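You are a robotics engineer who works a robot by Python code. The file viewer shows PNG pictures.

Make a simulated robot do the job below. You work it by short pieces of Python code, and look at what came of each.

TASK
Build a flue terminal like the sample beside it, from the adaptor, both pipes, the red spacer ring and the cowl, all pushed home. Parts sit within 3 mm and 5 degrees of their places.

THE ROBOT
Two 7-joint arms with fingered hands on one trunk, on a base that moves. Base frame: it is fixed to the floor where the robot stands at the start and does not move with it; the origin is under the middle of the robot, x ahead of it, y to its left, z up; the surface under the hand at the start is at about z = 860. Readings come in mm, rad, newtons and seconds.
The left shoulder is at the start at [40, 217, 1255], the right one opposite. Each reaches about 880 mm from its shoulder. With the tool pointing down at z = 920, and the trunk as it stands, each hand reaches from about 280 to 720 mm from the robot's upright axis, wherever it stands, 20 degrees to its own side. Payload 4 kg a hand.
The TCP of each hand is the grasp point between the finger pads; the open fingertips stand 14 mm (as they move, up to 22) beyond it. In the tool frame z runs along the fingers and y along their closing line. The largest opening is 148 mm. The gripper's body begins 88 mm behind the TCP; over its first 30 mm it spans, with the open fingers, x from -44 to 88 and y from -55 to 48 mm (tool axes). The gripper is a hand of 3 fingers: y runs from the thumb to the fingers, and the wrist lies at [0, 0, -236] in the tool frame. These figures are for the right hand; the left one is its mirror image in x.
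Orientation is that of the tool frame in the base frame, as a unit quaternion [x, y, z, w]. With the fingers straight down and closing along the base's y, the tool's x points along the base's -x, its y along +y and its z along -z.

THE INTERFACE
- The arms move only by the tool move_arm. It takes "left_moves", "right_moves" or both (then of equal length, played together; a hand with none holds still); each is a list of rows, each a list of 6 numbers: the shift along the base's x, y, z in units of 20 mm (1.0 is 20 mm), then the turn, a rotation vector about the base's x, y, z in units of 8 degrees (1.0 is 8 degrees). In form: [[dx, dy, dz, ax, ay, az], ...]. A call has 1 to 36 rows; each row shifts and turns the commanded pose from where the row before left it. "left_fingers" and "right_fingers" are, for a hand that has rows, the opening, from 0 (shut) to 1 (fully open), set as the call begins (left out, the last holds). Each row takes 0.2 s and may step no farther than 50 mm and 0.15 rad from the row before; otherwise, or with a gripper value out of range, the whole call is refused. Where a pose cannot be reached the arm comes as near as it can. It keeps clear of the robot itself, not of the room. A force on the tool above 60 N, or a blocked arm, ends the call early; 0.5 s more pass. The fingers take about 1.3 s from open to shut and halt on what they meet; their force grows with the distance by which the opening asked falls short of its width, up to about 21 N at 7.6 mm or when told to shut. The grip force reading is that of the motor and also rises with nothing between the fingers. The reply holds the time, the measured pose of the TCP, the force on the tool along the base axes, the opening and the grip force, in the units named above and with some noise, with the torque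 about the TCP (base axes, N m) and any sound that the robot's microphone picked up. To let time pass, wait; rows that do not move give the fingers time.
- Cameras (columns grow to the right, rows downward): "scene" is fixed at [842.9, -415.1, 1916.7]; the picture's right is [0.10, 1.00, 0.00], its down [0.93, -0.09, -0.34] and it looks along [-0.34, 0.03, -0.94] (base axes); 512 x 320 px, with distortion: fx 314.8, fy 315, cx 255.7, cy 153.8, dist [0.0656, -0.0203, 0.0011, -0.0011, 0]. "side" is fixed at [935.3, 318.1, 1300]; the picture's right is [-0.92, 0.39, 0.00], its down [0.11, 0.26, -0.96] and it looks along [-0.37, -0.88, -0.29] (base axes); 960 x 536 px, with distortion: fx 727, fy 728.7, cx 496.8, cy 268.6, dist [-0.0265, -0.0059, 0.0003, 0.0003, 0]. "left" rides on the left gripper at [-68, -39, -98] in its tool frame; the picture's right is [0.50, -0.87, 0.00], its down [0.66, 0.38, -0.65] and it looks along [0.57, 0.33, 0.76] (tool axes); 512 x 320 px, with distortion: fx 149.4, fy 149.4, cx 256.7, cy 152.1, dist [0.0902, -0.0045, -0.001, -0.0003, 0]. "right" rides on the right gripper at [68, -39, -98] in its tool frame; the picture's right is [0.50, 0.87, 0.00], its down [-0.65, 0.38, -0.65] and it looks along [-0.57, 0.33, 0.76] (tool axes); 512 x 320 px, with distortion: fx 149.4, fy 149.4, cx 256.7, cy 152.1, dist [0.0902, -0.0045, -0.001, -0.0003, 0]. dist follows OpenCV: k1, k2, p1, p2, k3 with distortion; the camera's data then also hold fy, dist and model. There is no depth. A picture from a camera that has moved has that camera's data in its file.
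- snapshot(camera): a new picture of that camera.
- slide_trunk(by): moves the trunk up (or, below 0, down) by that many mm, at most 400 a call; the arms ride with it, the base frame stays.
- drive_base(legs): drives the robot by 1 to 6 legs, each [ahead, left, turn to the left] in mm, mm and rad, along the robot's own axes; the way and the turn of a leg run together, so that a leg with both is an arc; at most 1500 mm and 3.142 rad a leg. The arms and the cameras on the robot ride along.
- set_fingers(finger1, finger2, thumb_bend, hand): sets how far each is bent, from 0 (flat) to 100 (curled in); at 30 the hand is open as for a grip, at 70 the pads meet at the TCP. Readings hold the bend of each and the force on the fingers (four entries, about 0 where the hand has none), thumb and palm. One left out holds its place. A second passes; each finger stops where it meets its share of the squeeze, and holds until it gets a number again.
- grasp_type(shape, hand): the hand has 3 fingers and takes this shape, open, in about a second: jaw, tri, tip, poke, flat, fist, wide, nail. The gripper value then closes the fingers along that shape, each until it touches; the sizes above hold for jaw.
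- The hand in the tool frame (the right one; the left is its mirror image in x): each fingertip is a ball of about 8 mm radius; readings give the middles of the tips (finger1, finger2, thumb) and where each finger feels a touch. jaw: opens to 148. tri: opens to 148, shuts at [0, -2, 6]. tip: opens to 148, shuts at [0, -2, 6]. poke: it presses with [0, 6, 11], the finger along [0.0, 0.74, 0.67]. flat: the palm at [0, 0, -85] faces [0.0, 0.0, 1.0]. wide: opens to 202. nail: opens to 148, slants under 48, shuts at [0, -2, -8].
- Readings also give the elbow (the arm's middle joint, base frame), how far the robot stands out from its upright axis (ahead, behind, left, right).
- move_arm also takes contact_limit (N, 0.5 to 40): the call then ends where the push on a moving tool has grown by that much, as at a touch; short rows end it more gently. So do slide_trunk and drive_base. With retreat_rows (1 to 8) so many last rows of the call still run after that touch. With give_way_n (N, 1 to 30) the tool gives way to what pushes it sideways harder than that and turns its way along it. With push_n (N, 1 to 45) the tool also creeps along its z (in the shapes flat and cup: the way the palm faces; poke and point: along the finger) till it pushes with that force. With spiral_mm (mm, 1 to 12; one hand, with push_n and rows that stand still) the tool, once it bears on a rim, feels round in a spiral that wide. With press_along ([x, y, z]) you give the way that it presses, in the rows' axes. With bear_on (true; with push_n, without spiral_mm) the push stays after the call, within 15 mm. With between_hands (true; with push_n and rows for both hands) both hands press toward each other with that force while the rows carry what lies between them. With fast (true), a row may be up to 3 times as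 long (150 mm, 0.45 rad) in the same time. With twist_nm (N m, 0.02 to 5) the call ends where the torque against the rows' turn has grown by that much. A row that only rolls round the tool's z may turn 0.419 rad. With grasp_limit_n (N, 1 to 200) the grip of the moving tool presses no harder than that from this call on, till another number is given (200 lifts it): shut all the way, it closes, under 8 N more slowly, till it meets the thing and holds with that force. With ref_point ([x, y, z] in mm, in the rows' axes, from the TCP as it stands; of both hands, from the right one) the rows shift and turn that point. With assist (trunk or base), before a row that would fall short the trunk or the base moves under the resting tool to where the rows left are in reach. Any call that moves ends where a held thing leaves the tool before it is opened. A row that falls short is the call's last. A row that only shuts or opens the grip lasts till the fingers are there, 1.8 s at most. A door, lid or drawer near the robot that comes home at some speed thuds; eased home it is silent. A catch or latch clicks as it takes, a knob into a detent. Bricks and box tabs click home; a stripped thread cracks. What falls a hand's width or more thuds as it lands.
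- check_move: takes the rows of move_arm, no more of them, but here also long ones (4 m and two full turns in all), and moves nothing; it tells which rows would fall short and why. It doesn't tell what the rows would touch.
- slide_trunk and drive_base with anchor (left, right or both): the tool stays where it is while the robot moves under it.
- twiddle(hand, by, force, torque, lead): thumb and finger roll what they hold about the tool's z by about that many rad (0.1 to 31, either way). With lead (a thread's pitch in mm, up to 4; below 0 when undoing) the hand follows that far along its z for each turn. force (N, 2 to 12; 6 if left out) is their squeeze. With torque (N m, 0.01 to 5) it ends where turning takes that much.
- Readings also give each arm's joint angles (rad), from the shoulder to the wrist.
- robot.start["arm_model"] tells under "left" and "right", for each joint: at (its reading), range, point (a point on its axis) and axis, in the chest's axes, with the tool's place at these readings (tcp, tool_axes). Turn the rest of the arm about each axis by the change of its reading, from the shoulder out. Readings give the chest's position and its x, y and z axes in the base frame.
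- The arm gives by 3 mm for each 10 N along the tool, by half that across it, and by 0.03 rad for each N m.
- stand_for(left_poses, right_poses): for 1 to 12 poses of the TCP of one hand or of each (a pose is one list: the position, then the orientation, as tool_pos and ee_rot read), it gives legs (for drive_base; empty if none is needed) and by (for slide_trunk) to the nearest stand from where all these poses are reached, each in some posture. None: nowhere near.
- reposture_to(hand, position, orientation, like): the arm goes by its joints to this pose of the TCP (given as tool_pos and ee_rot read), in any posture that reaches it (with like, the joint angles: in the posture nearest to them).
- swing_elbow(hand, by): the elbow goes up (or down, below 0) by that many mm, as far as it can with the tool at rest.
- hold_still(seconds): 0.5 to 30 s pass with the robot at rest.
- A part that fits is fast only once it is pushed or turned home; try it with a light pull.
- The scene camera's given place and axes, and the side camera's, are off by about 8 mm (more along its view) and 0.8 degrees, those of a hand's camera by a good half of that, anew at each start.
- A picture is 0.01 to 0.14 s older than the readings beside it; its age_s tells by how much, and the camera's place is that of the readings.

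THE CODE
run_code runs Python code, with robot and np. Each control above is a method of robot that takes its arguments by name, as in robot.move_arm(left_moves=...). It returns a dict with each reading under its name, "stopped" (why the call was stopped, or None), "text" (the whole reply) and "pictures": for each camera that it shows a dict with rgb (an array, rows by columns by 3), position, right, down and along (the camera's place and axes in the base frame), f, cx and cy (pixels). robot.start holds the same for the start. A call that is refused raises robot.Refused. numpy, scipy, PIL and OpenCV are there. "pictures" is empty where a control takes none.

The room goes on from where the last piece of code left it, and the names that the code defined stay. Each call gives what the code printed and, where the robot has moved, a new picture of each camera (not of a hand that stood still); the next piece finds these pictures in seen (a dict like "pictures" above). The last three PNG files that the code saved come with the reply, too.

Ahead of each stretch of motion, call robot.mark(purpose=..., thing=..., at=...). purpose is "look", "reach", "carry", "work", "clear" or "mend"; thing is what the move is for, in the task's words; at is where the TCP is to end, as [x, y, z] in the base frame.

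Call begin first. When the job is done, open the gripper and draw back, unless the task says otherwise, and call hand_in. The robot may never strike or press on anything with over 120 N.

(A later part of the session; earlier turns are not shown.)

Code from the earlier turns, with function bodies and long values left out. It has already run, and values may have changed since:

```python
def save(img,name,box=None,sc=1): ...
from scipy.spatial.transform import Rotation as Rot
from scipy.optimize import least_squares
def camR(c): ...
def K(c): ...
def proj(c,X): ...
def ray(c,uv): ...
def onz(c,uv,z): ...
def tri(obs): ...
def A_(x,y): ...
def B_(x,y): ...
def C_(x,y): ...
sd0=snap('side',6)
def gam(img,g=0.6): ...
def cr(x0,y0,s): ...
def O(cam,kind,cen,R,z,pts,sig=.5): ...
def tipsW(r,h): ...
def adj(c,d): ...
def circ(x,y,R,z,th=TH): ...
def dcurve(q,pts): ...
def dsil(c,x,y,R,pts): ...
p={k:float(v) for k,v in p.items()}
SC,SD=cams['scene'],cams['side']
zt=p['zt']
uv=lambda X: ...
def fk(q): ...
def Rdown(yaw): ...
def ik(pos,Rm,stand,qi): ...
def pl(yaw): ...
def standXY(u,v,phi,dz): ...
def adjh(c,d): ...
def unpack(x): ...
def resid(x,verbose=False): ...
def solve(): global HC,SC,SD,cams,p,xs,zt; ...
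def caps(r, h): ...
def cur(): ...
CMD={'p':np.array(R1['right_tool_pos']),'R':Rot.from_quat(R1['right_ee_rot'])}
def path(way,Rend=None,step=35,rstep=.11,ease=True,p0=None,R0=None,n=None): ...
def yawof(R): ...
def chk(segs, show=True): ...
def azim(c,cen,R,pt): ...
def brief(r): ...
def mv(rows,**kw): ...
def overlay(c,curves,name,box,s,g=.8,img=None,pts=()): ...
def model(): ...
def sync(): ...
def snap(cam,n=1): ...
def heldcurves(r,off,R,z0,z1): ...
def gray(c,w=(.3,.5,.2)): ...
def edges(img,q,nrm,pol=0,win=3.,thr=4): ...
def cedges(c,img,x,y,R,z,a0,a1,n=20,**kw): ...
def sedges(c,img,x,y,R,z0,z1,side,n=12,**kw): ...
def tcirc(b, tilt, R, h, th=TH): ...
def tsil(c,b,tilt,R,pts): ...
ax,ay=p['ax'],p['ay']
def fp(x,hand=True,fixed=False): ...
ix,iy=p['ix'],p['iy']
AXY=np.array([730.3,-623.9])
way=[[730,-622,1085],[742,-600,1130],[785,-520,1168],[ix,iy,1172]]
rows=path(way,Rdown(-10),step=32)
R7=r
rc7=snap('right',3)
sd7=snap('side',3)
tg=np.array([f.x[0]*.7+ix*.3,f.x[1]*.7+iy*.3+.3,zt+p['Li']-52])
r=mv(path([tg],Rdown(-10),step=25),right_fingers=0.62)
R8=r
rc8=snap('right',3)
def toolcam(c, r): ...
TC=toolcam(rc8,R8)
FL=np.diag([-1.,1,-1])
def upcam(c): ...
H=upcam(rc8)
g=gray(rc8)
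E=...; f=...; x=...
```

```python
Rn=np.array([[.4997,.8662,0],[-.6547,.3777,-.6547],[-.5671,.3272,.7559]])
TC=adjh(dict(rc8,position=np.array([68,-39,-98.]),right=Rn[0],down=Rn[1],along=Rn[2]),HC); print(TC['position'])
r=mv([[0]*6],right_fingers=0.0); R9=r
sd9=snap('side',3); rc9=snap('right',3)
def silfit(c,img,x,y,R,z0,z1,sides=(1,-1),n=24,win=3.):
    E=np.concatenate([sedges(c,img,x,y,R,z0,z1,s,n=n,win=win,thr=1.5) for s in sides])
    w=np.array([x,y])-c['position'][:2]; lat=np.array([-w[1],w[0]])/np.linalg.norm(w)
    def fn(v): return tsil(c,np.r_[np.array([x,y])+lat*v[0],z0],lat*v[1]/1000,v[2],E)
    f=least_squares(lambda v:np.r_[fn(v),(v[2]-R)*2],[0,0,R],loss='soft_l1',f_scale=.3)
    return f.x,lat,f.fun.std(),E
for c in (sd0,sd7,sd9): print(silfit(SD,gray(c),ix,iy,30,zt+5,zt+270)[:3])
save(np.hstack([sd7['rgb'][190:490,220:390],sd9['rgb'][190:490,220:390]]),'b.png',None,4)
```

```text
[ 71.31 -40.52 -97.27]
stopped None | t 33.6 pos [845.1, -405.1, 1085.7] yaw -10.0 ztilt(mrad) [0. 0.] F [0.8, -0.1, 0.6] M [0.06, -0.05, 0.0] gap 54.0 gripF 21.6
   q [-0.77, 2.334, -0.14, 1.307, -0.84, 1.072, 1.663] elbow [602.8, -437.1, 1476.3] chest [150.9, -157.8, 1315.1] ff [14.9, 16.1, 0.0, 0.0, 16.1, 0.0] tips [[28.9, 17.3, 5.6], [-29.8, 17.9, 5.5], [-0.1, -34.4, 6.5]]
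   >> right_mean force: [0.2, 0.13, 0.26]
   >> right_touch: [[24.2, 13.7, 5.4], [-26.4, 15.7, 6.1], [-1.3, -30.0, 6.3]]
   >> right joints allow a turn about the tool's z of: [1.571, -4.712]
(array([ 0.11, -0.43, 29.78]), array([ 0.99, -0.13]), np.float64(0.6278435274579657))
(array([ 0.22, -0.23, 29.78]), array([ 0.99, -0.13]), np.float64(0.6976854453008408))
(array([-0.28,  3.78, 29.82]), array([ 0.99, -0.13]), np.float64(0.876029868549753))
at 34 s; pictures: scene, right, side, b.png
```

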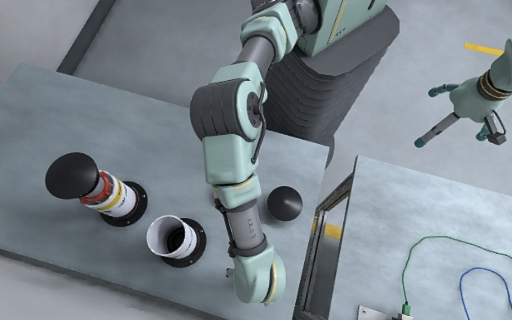

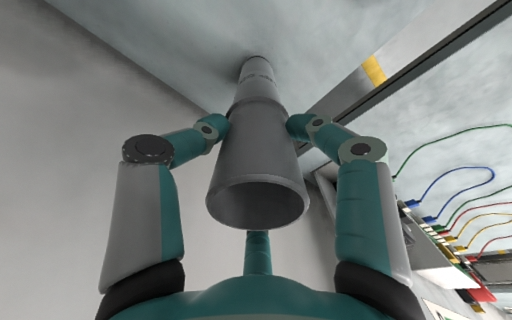

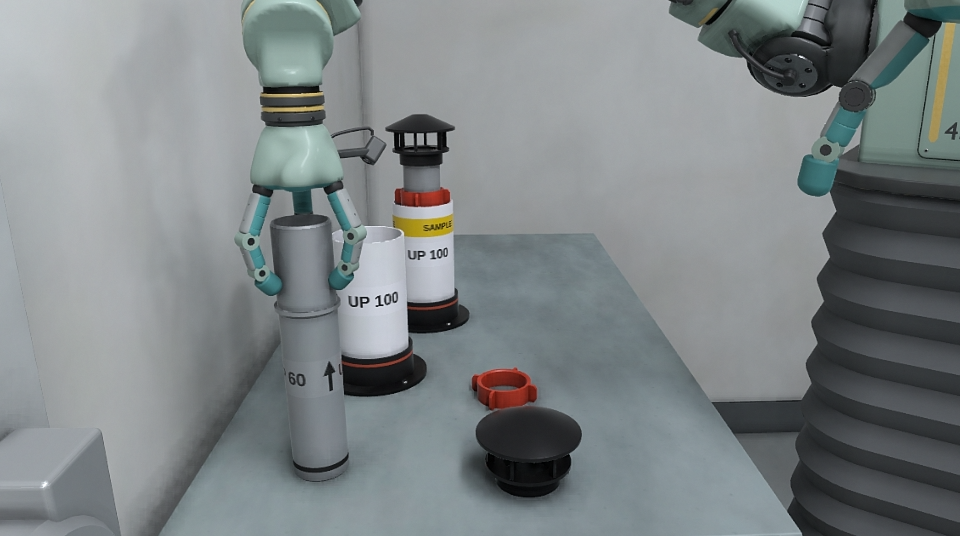

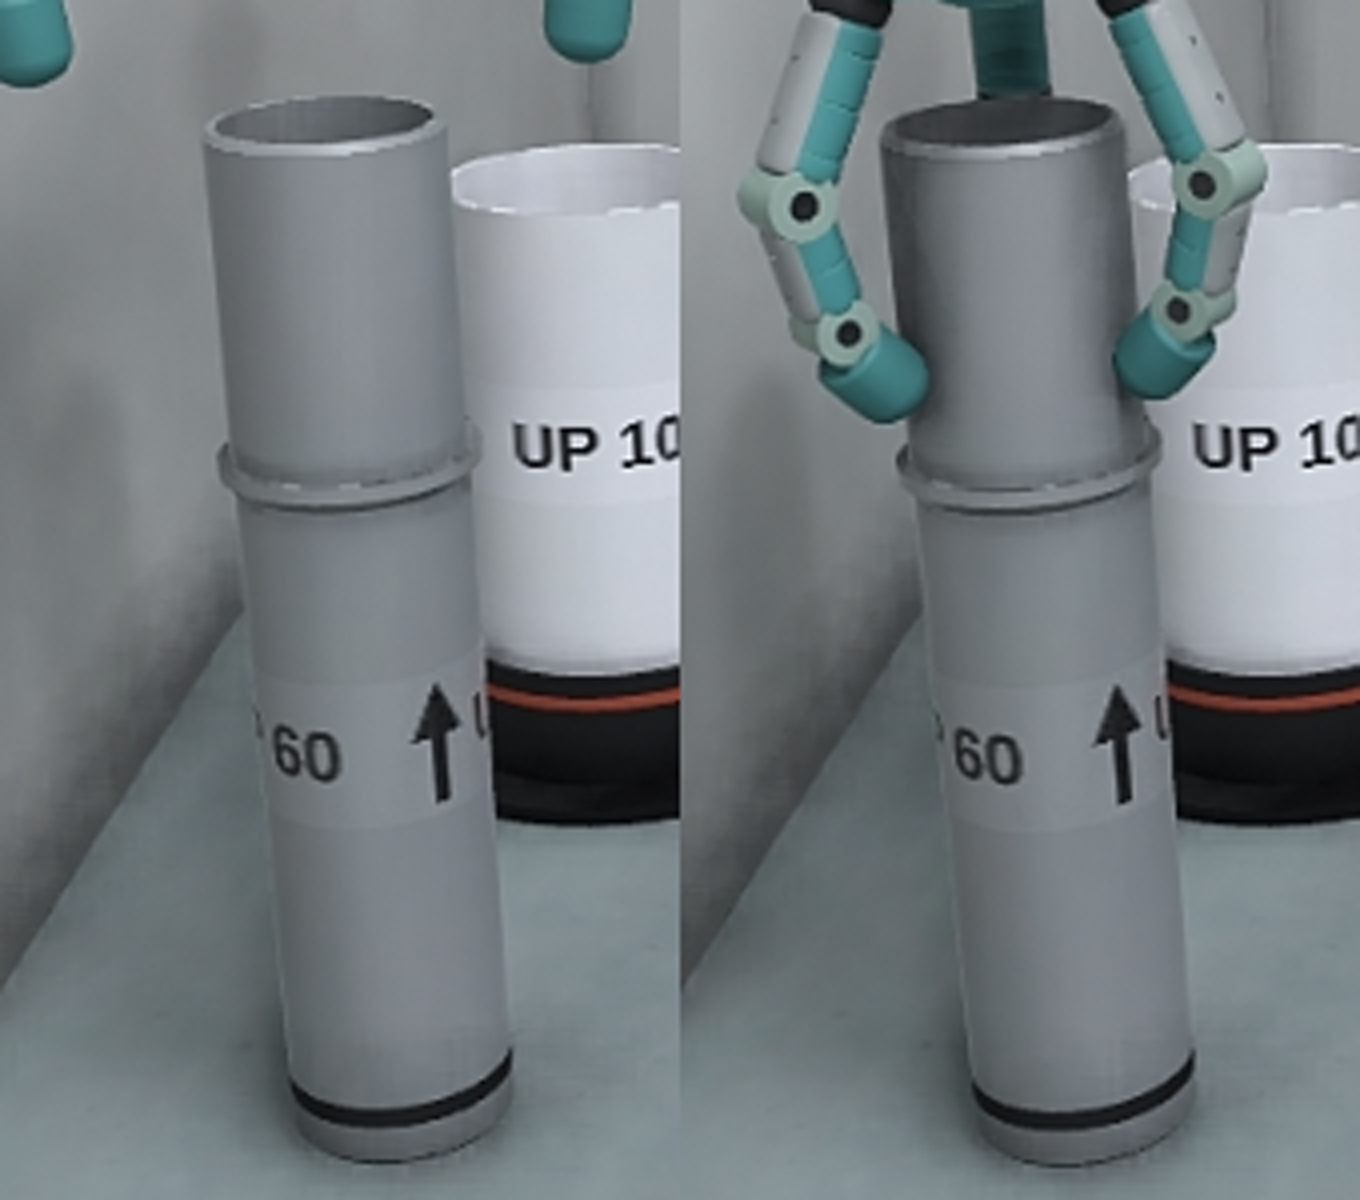

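```python
LI_off=1085.9-zt
CMD['p']=np.array([845.05,-405.0,1085.9]); CMD['R']=Rdown(-10)
tgt=np.r_[AXY+[.3,.3],zt+p['s_o']+14+LI_off]
way=[[845,-405,1135],[836,-423,1238],[802,-488,1298],[765,-558,1308],tgt]
rows=path(way,Rdown(-17.5),step=32); t=robot.check_move(right_moves=rows)['text']; print(t)
if t.startswith('every'):
    robot.mark(purpose='carry',thing='grey inner pipe',at=[float(tgt[0]),float(tgt[1]),float(zt+6.4+LI_off)])
    r=mv(rows); R10=r
    rc10=snap('right',3); sd10=snap('side',3); sc10=snap('scene',3)
    save(gam(rc10['rgb']),'a.png',(180,20,340,240),6); save(gam(sd10['rgb'],.9),'b.png',(290,0,450,400),3.5)
```

```text
every row is in reach
right fingertips at the last pose, as now bent (base frame): [[706.0, -598.0, 1299.0], [763.0, -615.0, 1298.0], [719.0, -656.0, 1298.0]]
stopped None | t 37.1 pos [730.0, -622.6, 1303.2] yaw -17.4 ztilt(mrad) [0. 0.] F [0.0, -0.5, -1.4] M [0.03, 0.0, -0.04] gap 54.0 gripF 21.0
   q [0.073, 2.316, -0.682, 1.171, -1.206, 1.751, 1.147] elbow [453.6, -552.8, 1553.3] chest [150.2, -158.4, 1313.9] ff [17.5, 20.2, 0.0, 0.0, 18.5, 0.0] tips [[28.9, 17.3, 5.6], [-29.8, 17.9, 5.5], [-0.4, -35.0, 4.7]]
   >> right_touch: [[23.8, 14.1, 5.1], [-27.0, 15.6, 6.4], [-0.9, -28.9, 4.7]]
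   >> right joints allow a turn about the tool's z of: [2.269, -4.189]
at 37 s; pictures: scene, right, side, a.png, b.png
```

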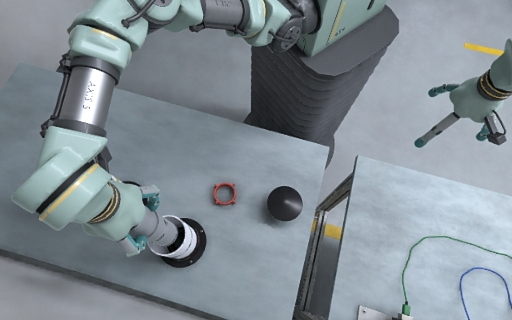

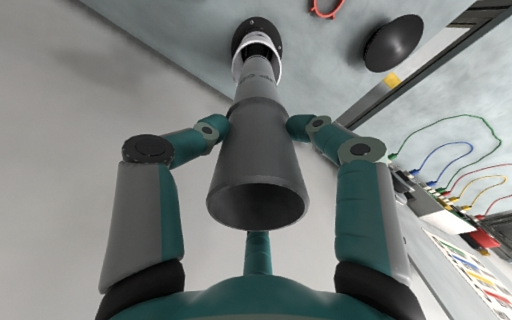

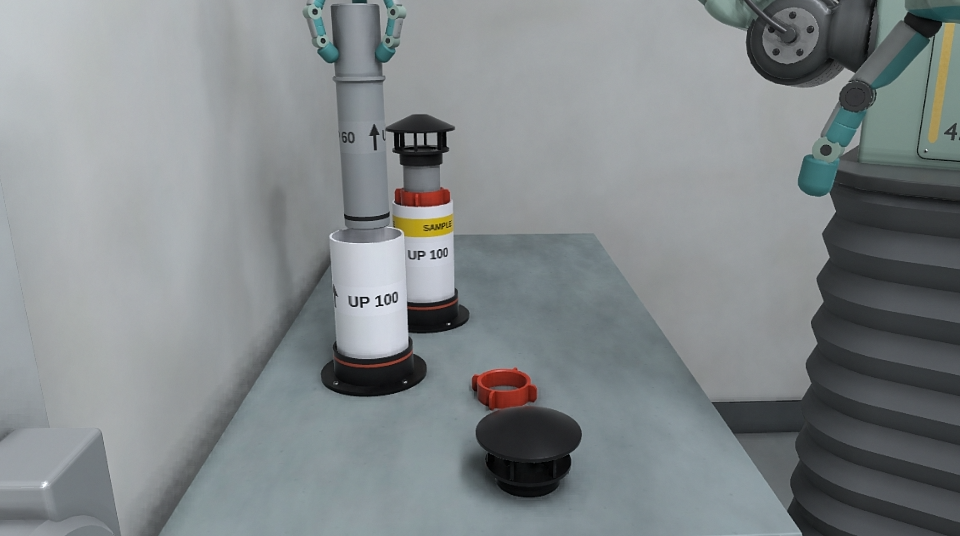

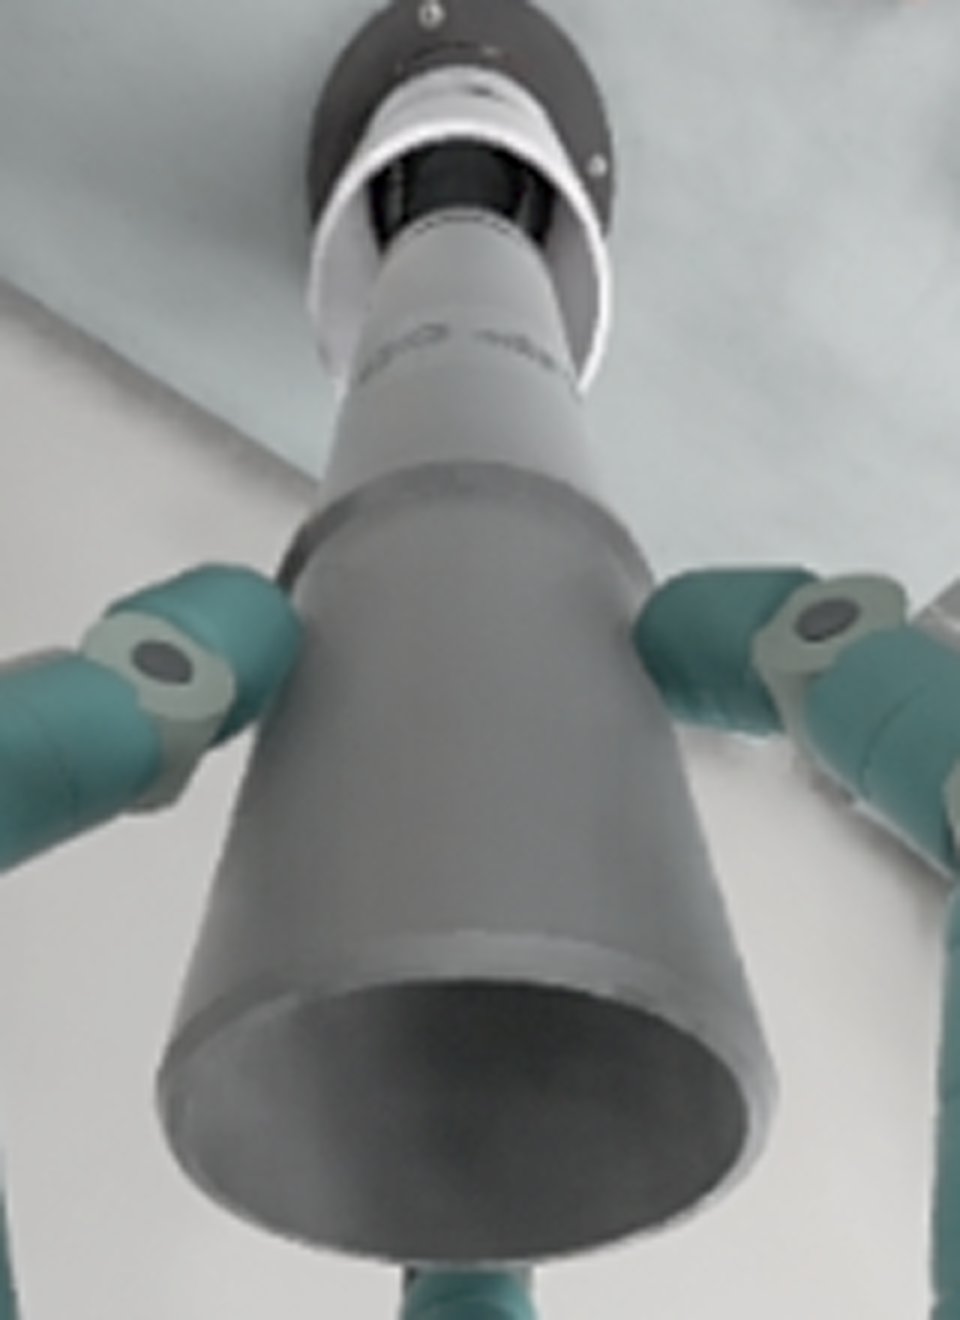

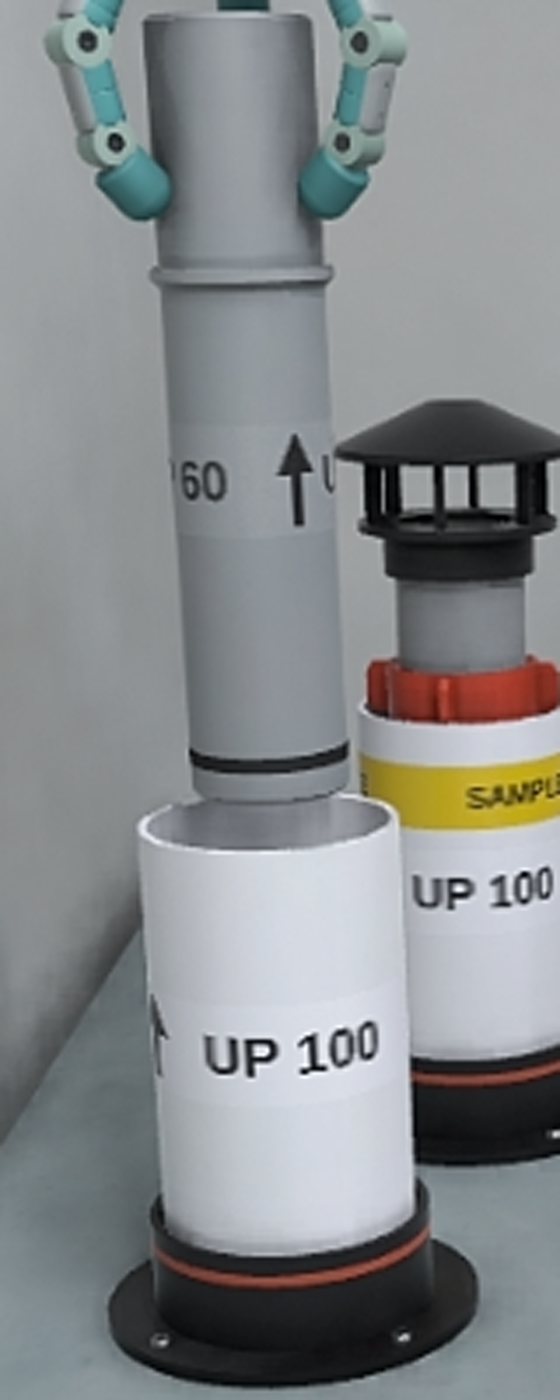

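```python
gs=gray(sd10); zb=1303.4-LI_off
a=silfit(SD,gs,ax,ay,50,zt+55,zt+195); print('outer side',a[:3]); Eo=a[3]
b=silfit(SD,gs,ax,ay,30,zb+3,zb+185,n=36); print('inner side',b[:3]); Ei=b[3]
Efl=cedges(SD,gs,ax,ay,p['Rf'],zt,-5,165,24,pol=1)
f=least_squares(lambda x:dcurve(proj(SD,circ(x[0],x[1],p['Rf'],zt)),Efl),[ax,ay],loss='soft_l1',f_scale=.3); print('flange side',f.x)
overlay(dict(SD,rgb=sd10['rgb']),[],'b.png',(300,60,440,400),4,pts=np.r_[Eo,Ei,Efl])
H=upcam(rc10); g=gray(rc10)
zo=zt+p['s_o']-1303.4
E1=cedges(H,g,0,-1,47,zo,210-75,210+75,20,pol=1,win=2); E1b=cedges(H,g,0,-1,50,zo,210+40,210+120,10,pol=-1,win=2); E1c=cedges(H,g,0,-1,50,zo,210-100,210-40,10,pol=-1,win=2)
f=least_squares(lambda x:np.r_[dcurve(proj(H,circ(x[0],x[1],x[2],zo)),E1),dcurve(proj(H,circ(x[0],x[1],x[3],zo)),np.r_[E1b,E1c]),(x[2]-46.8)*.5,(x[3]-50)*.5],[0,0,47,50],loss='soft_l1',f_scale=.3); print('outer rim in hand frame',f.x,f.fun.std())
E2=cedges(H,g,0,-1,p['Rf'],zt+2-1303.4,210-95,210+95,24,pol=1,win=2.5)
f=least_squares(lambda x:dcurve(proj(H,circ(x[0],x[1],p['Rf'],zt+2-1303.4)),E2),[0,0],loss='soft_l1',f_scale=.3); print('flange in hand frame',f.x,f.fun.std())
E3=cedges(H,g,0,-1,30,-LI_off+3,210-65,210+65,16,pol=-1,win=2.5)
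f=least_squares(lambda x:dcurve(proj(H,circ(x[0],x[1],30,-LI_off+3)),E3),[0,0],loss='soft_l1',f_scale=.3); print('inner foot in hand frame',f.x,f.fun.std())
c_=silfit(H,g,0,-1,30,-LI_off+5,-LI_off+170); print('inner sil hand',c_[:3])
overlay(H,[],'a.png',(210,10,305,115),11,pts=np.r_[E1,E1b,E1c,E2,E3,c_[3]])
```

```text
outer side (array([-0.65,  1.8 , 49.94]), array([ 0.98, -0.22]), np.float64(0.6154859288322558))
inner side (array([-1.9 ,  4.51, 29.66]), array([ 0.98, -0.22]), np.float64(0.5370705553871049))
flange side [ 729.61 -623.28]
outer rim in hand frame [-0.25  0.41 46.21 50.2 ] 0.19955228728454977
flange in hand frame [-0.7   0.75] 0.11948595336200739
inner foot in hand frame [-2.12  0.39] 0.27210392425903074
inner sil hand (array([ 2.55, -6.42, 29.73]), array([-0.48,  0.87]), np.float64(0.7758404084023538))
at 37 s; pictures: b.png, a.png
```

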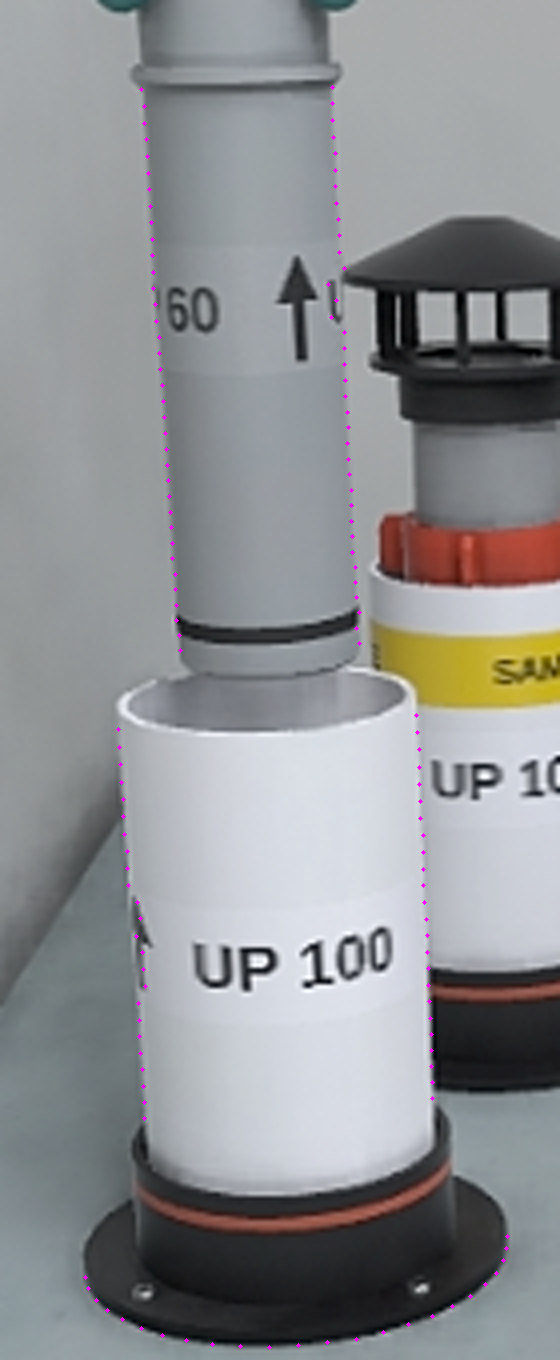

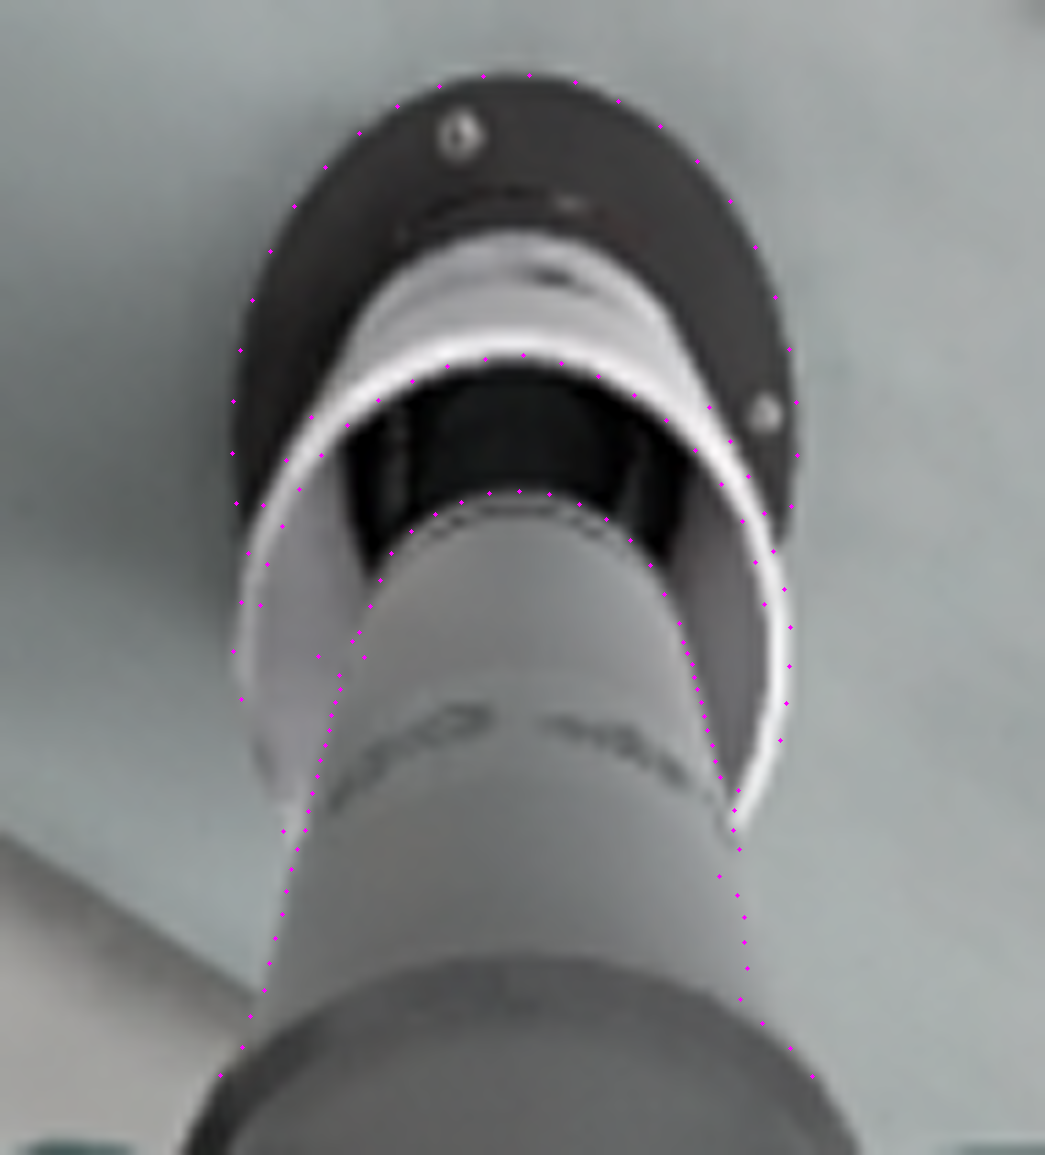

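```python
tg=CMD['p']+[1.6,-.5,0]; tg[2]=zt+p['his']+9+LI_off
r=mv(path([tg],step=28)); R11=r
rc11=snap('right',3); sd11=snap('side',3); sc11=snap('scene',3)
gs=gray(sd11); zb=r['right_tool_pos'][2]-LI_off
a=silfit(SD,gs,ax,ay,50,zt+55,zt+195); print('outer side',a[:3])
b=silfit(SD,gs,ax,ay,30,zb+255,zb+274,n=10); print('inner top',b[:3]); 
b2=silfit(SD,gs,ax,ay,30,zb+172,zb+186,n=10); print('inner mid',b2[:3]); 
overlay(dict(SD,rgb=sd11['rgb']),[],'b.png',(300,100,440,300),6,pts=np.r_[a[3],b[3],b2[3]])
save(gam(rc11['rgb']),'a.png',(180,10,340,240),5); save(gam(sc11['rgb']),'c.png',(110,190,230,300),8)
```

```text
stopped None | t 39.4 pos [730.8, -623.8, 1132.8] yaw -17.4 ztilt(mrad) [-0.3 -2. ] F [-0.3, 0.8, -1.4] M [0.0, 0.02, 0.0] gap 54.0 gripF 20.9
   q [0.175, 2.079, -0.815, 1.422, -1.29, 1.319, 1.511] elbow [466.3, -600.2, 1475.8] chest [151.4, -158.4, 1315.9] ff [17.5, 20.1, 0.1, 0.0, 18.6, 0.0] tips [[28.9, 17.3, 5.6], [-29.8, 17.9, 5.5], [-0.4, -35.0, 4.7]]
   >> right_touch: [[24.1, 13.7, 4.4], [-27.5, 15.3, 6.2], [-0.4, -28.4, 4.7]]
   >> right joints allow a turn about the tool's z of: [1.571, -4.538]
outer side (array([-0.65,  1.85, 49.94]), array([ 0.98, -0.22]), np.float64(0.6166986072865329))
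inner top (array([ 1.88,  8.31, 29.86]), array([ 0.98, -0.22]), np.float64(0.11441647497638993))
inner mid (array([ 1.63, -1.28, 29.73]), array([ 0.98, -0.22]), np.float64(0.40437761219517737))
at 39 s; pictures: scene, right, side, b.png, a.png, c.png
```

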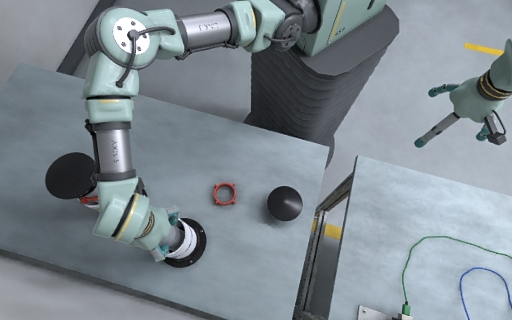

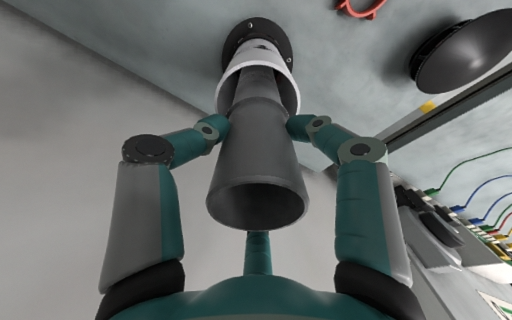

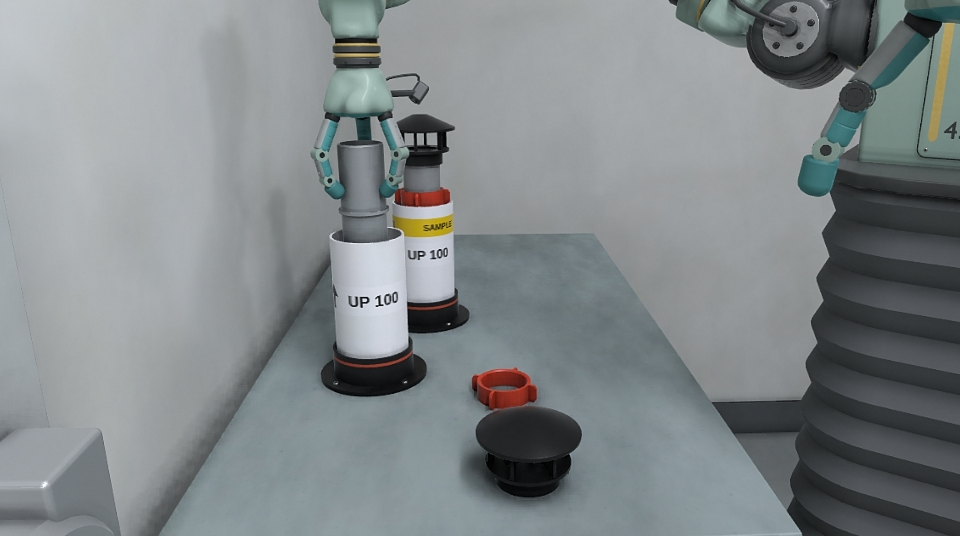

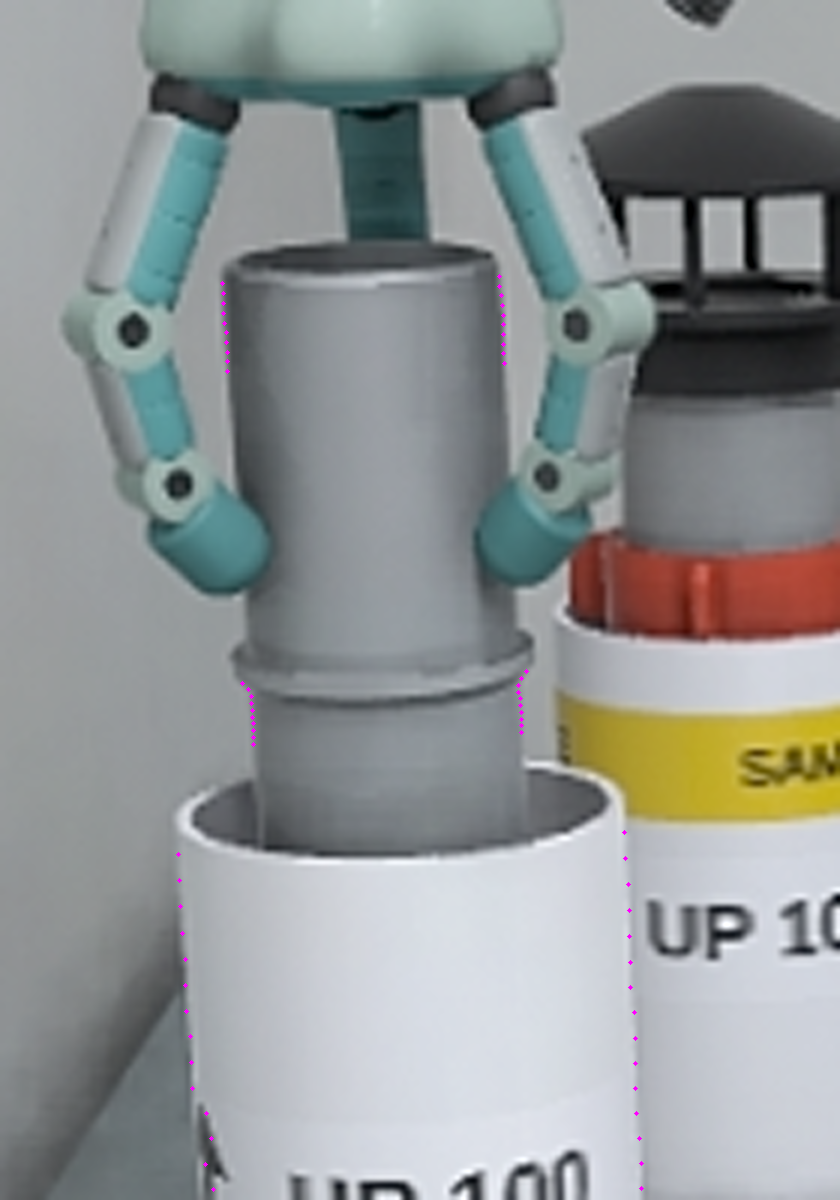

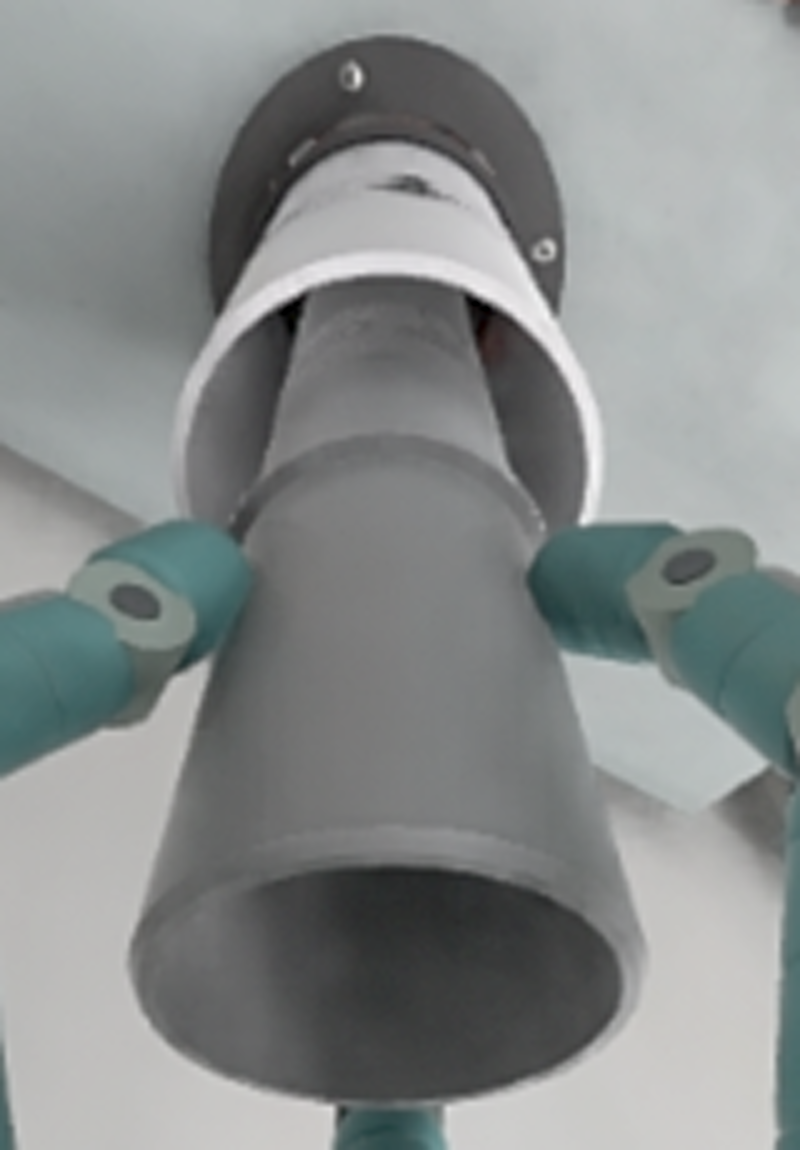

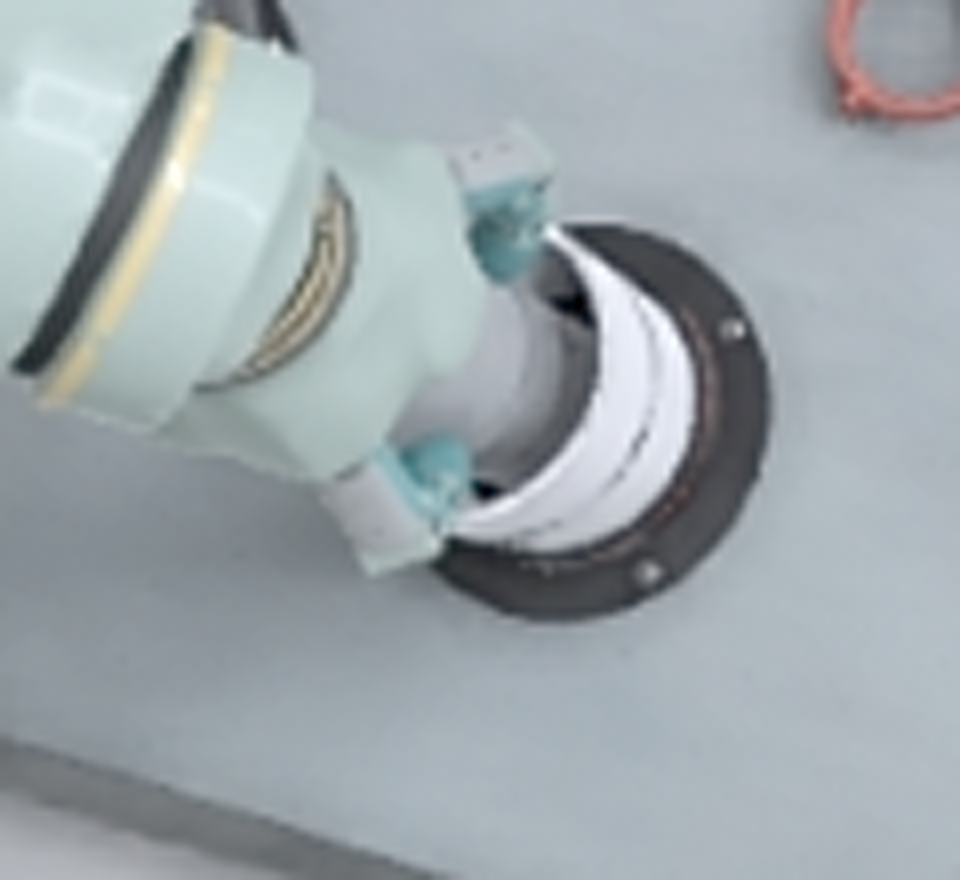

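```python
H=upcam(rc11); g=gray(rc11); zT=1133.0
E2=cedges(H,g,0,-1,p['Rf'],zt+2-zT,210-80,210+80,24,pol=1,win=2.5)
f=least_squares(lambda x:dcurve(proj(H,circ(x[0],x[1],p['Rf'],zt+2-zT)),E2),[0,0],loss='soft_l1',f_scale=.3); print('flange in hand frame',f.x)
dh=Rot.from_euler('z',-17.5,degrees=True).apply(np.r_[f.x-[-2.1,.4],0])[:2]; print('hand says',dh)
latH=np.array([-np.sin(np.radians(12.5)),np.cos(np.radians(12.5))])
d=np.linalg.solve(np.array([[.98,-.22],latH]),[-1.4,dh@latH]); print('corr',d); d=np.clip(d,-2,2)
robot.mark(purpose='work',thing='grey inner pipe',at=[730.,-623.5,float(zt+6.4+LI_off)])
rows=[[d[0]/20,d[1]/20,-3/20,0,0,0]]+[[0,0,-4.5/20,0,0,0]]*10
r=mv(rows,contact_limit=14)
print('foot above table',r['right_tool_pos'][2]-LI_off-zt)
```

```text
flange in hand frame [-2.63  0.85]
hand says [-0.37  0.59]
corr [-1.34  0.37]
stopped None | t 42.2 pos [728.9, -625.3, 1091.9] yaw -17.4 ztilt(mrad) [2.3 1.7] F [-0.5, -1.6, 10.3] M [0.0, -0.03, 0.02] gap 54.0 gripF 20.4
   q [0.173, 2.014, -0.857, 1.438, -1.304, 1.225, 1.569] elbow [475.1, -606.8, 1450.2] chest [149.5, -158.6, 1315.8] ff [18.4, 22.2, 0.0, 0.0, 21.8, 0.1] tips [[27.4, 17.1, 5.6], [-29.8, 17.9, 5.5], [-0.4, -35.0, 4.7]]
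   >> right_touch: [[23.8, 14.3, 5.1], [-27.1, 14.9, 6.1], [-0.2, -30.1, 5.1]]
   >> right joints allow a turn about the tool's z of: [2.793, -4.538]
   >> heard: snap
foot above table 6.0
at 42 s; pictures: scene, right, side
```

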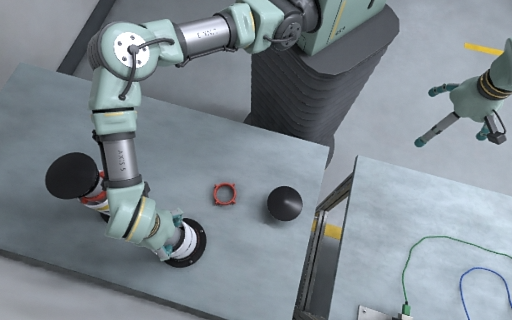

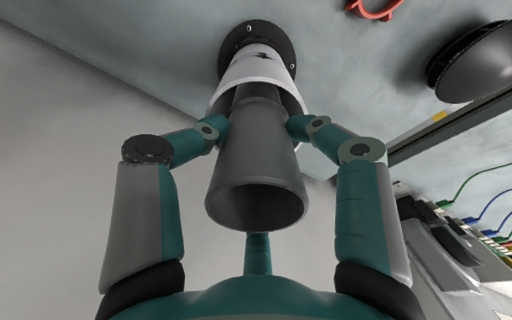

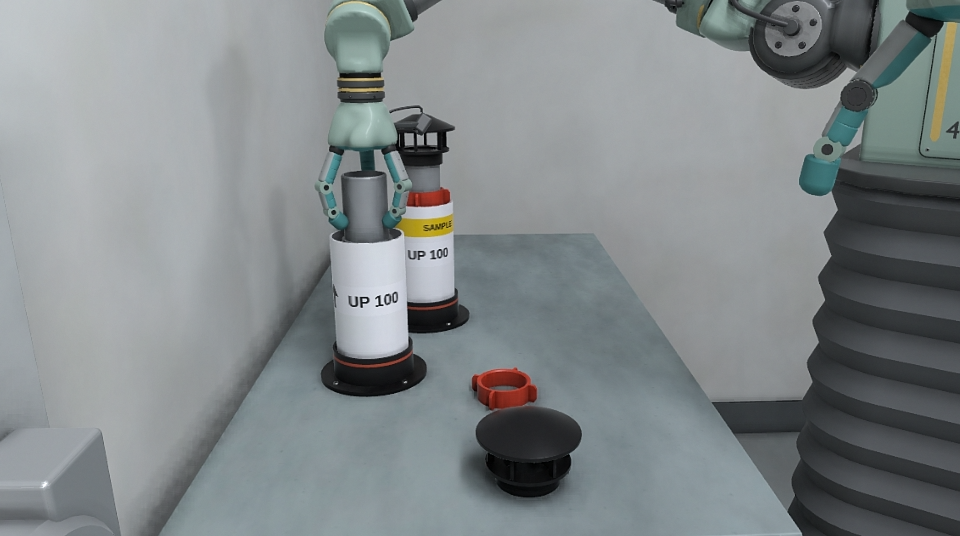

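```python
r=mv([[0,.1/20,1.95/20,0,0,0]]*5+[[0]*6]*3)
print('foot above table',r['right_tool_pos'][2]-LI_off-zt)
```

```text
stopped None | t 43.9 pos [730.3, -623.5, 1093.2] yaw -17.2 ztilt(mrad) [-5.   6.8] F [0.3, 0.0, -6.7] M [-0.01, -0.03, 0.02] gap 53.9 gripF 21.6
   q [0.176, 2.021, -0.857, 1.443, -1.297, 1.234, 1.564] elbow [471.8, -608.5, 1455.5] chest [151.3, -158.8, 1315.9] ff [17.4, 21.6, 0.0, 0.1, 19.7, 0.1] tips [[29.4, 17.0, 5.7], [-29.8, 17.9, 5.5], [-0.4, -35.0, 4.7]]
   >> right_mean force: [-0.22, -0.65, -5.3]
   >> right_touch: [[24.2, 13.9, 5.1], [-27.1, 15.4, 6.3], [-1.0, -29.9, 4.7]]
   >> right joints allow a turn about the tool's z of: [2.793, -4.538]
foot above table 7.2999999999999545
at 44 s; pictures: scene, side
```

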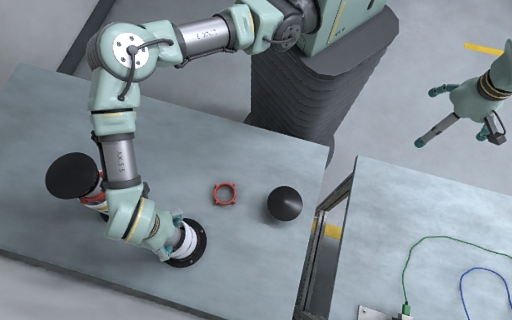

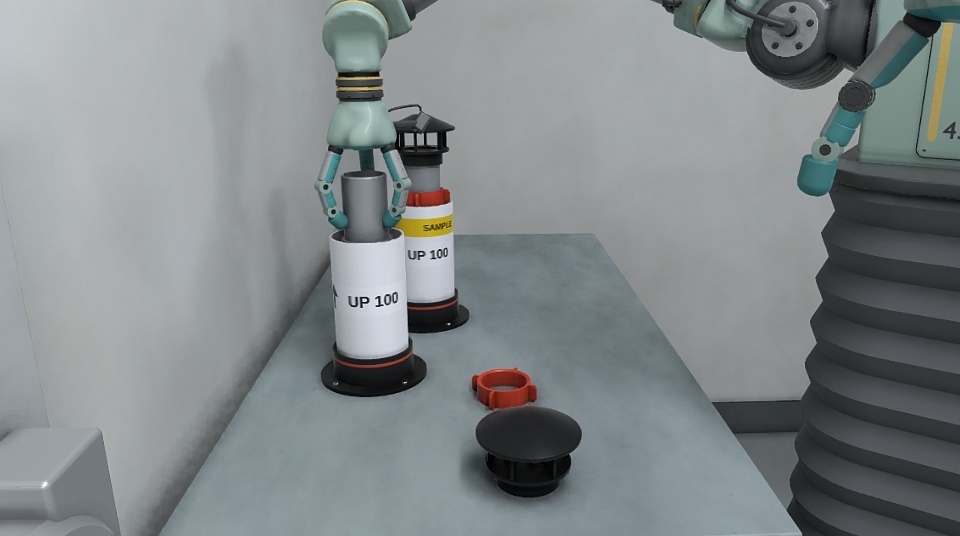

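```python
robot.mark(purpose='clear',thing='grey inner pipe',at=[730.,-623.5,1172.])
r=mv([[0]*6],right_fingers=0.72); R12=r; sync()
rx,ry,cx,cy=p['rx'],p['ry'],p['cx'],p['cy']
way=[[730,-623.5,1150],[712,-606,1180],[645,-540,1160],[600,-495,1060],[rx,ry,930]]
rows=path(way,Rdown(-30),step=35); print(len(rows),robot.check_move(right_moves=rows)['text'])
r=chk([(way,-30),([[rx,ry,882]],-30),([[rx,ry,1000],[620,-515,1160],[730,-623.5,1185]],-14),([[730,-623.5,1081]],-14),([[730,-623.5,1175],[680,-450,1130],[cx,cy,980]],0),([[cx,cy,915]],0),([[cx,cy,1000],[680,-450,1200],[730,-623.5,1220]],-14),([[730,-623.5,1185]],-14)])
sd12=snap('side',3)
overlay(dict(SD,rgb=sd12['rgb']),[circ(ax,ay,50,zt+p['s_o']),circ(ax,ay,p['Rii'],zt+6.4+p['Li'])],'b.png',(300,140,470,290),7)
```

```text
stopped None | t 46.4 pos [729.3, -622.7, 1093.6] yaw -17.2 ztilt(mrad) [-3.1  6.5] F [0.5, -0.2, -0.5] M [0.0, 0.01, -0.02] gap 102.5 gripF 0.0
   q [0.175, 2.018, -0.857, 1.436, -1.297, 1.236, 1.559] elbow [476.3, -608.2, 1455.7] chest [150.2, -160.2, 1314.8] ff [0.0, 0.0, 0.0, 0.0, 0.0, 0.0] tips [[53.0, 30.3, 6.6], [-53.2, 31.4, 6.1], [-0.3, -60.8, 6.0]]
   >> right_mean force: [0.32, 0.04, -0.35]
   >> right joints allow a turn about the tool's z of: [2.793, -4.538]
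15 every row is in reach
right fingertips at the last pose, as now bent (base frame): [[558.0, -432.0, 926.0], [650.0, -484.0, 926.0], [558.0, -537.0, 926.0]]
35 every row is in reach
at 46 s; pictures: scene, right, side, b.png
```

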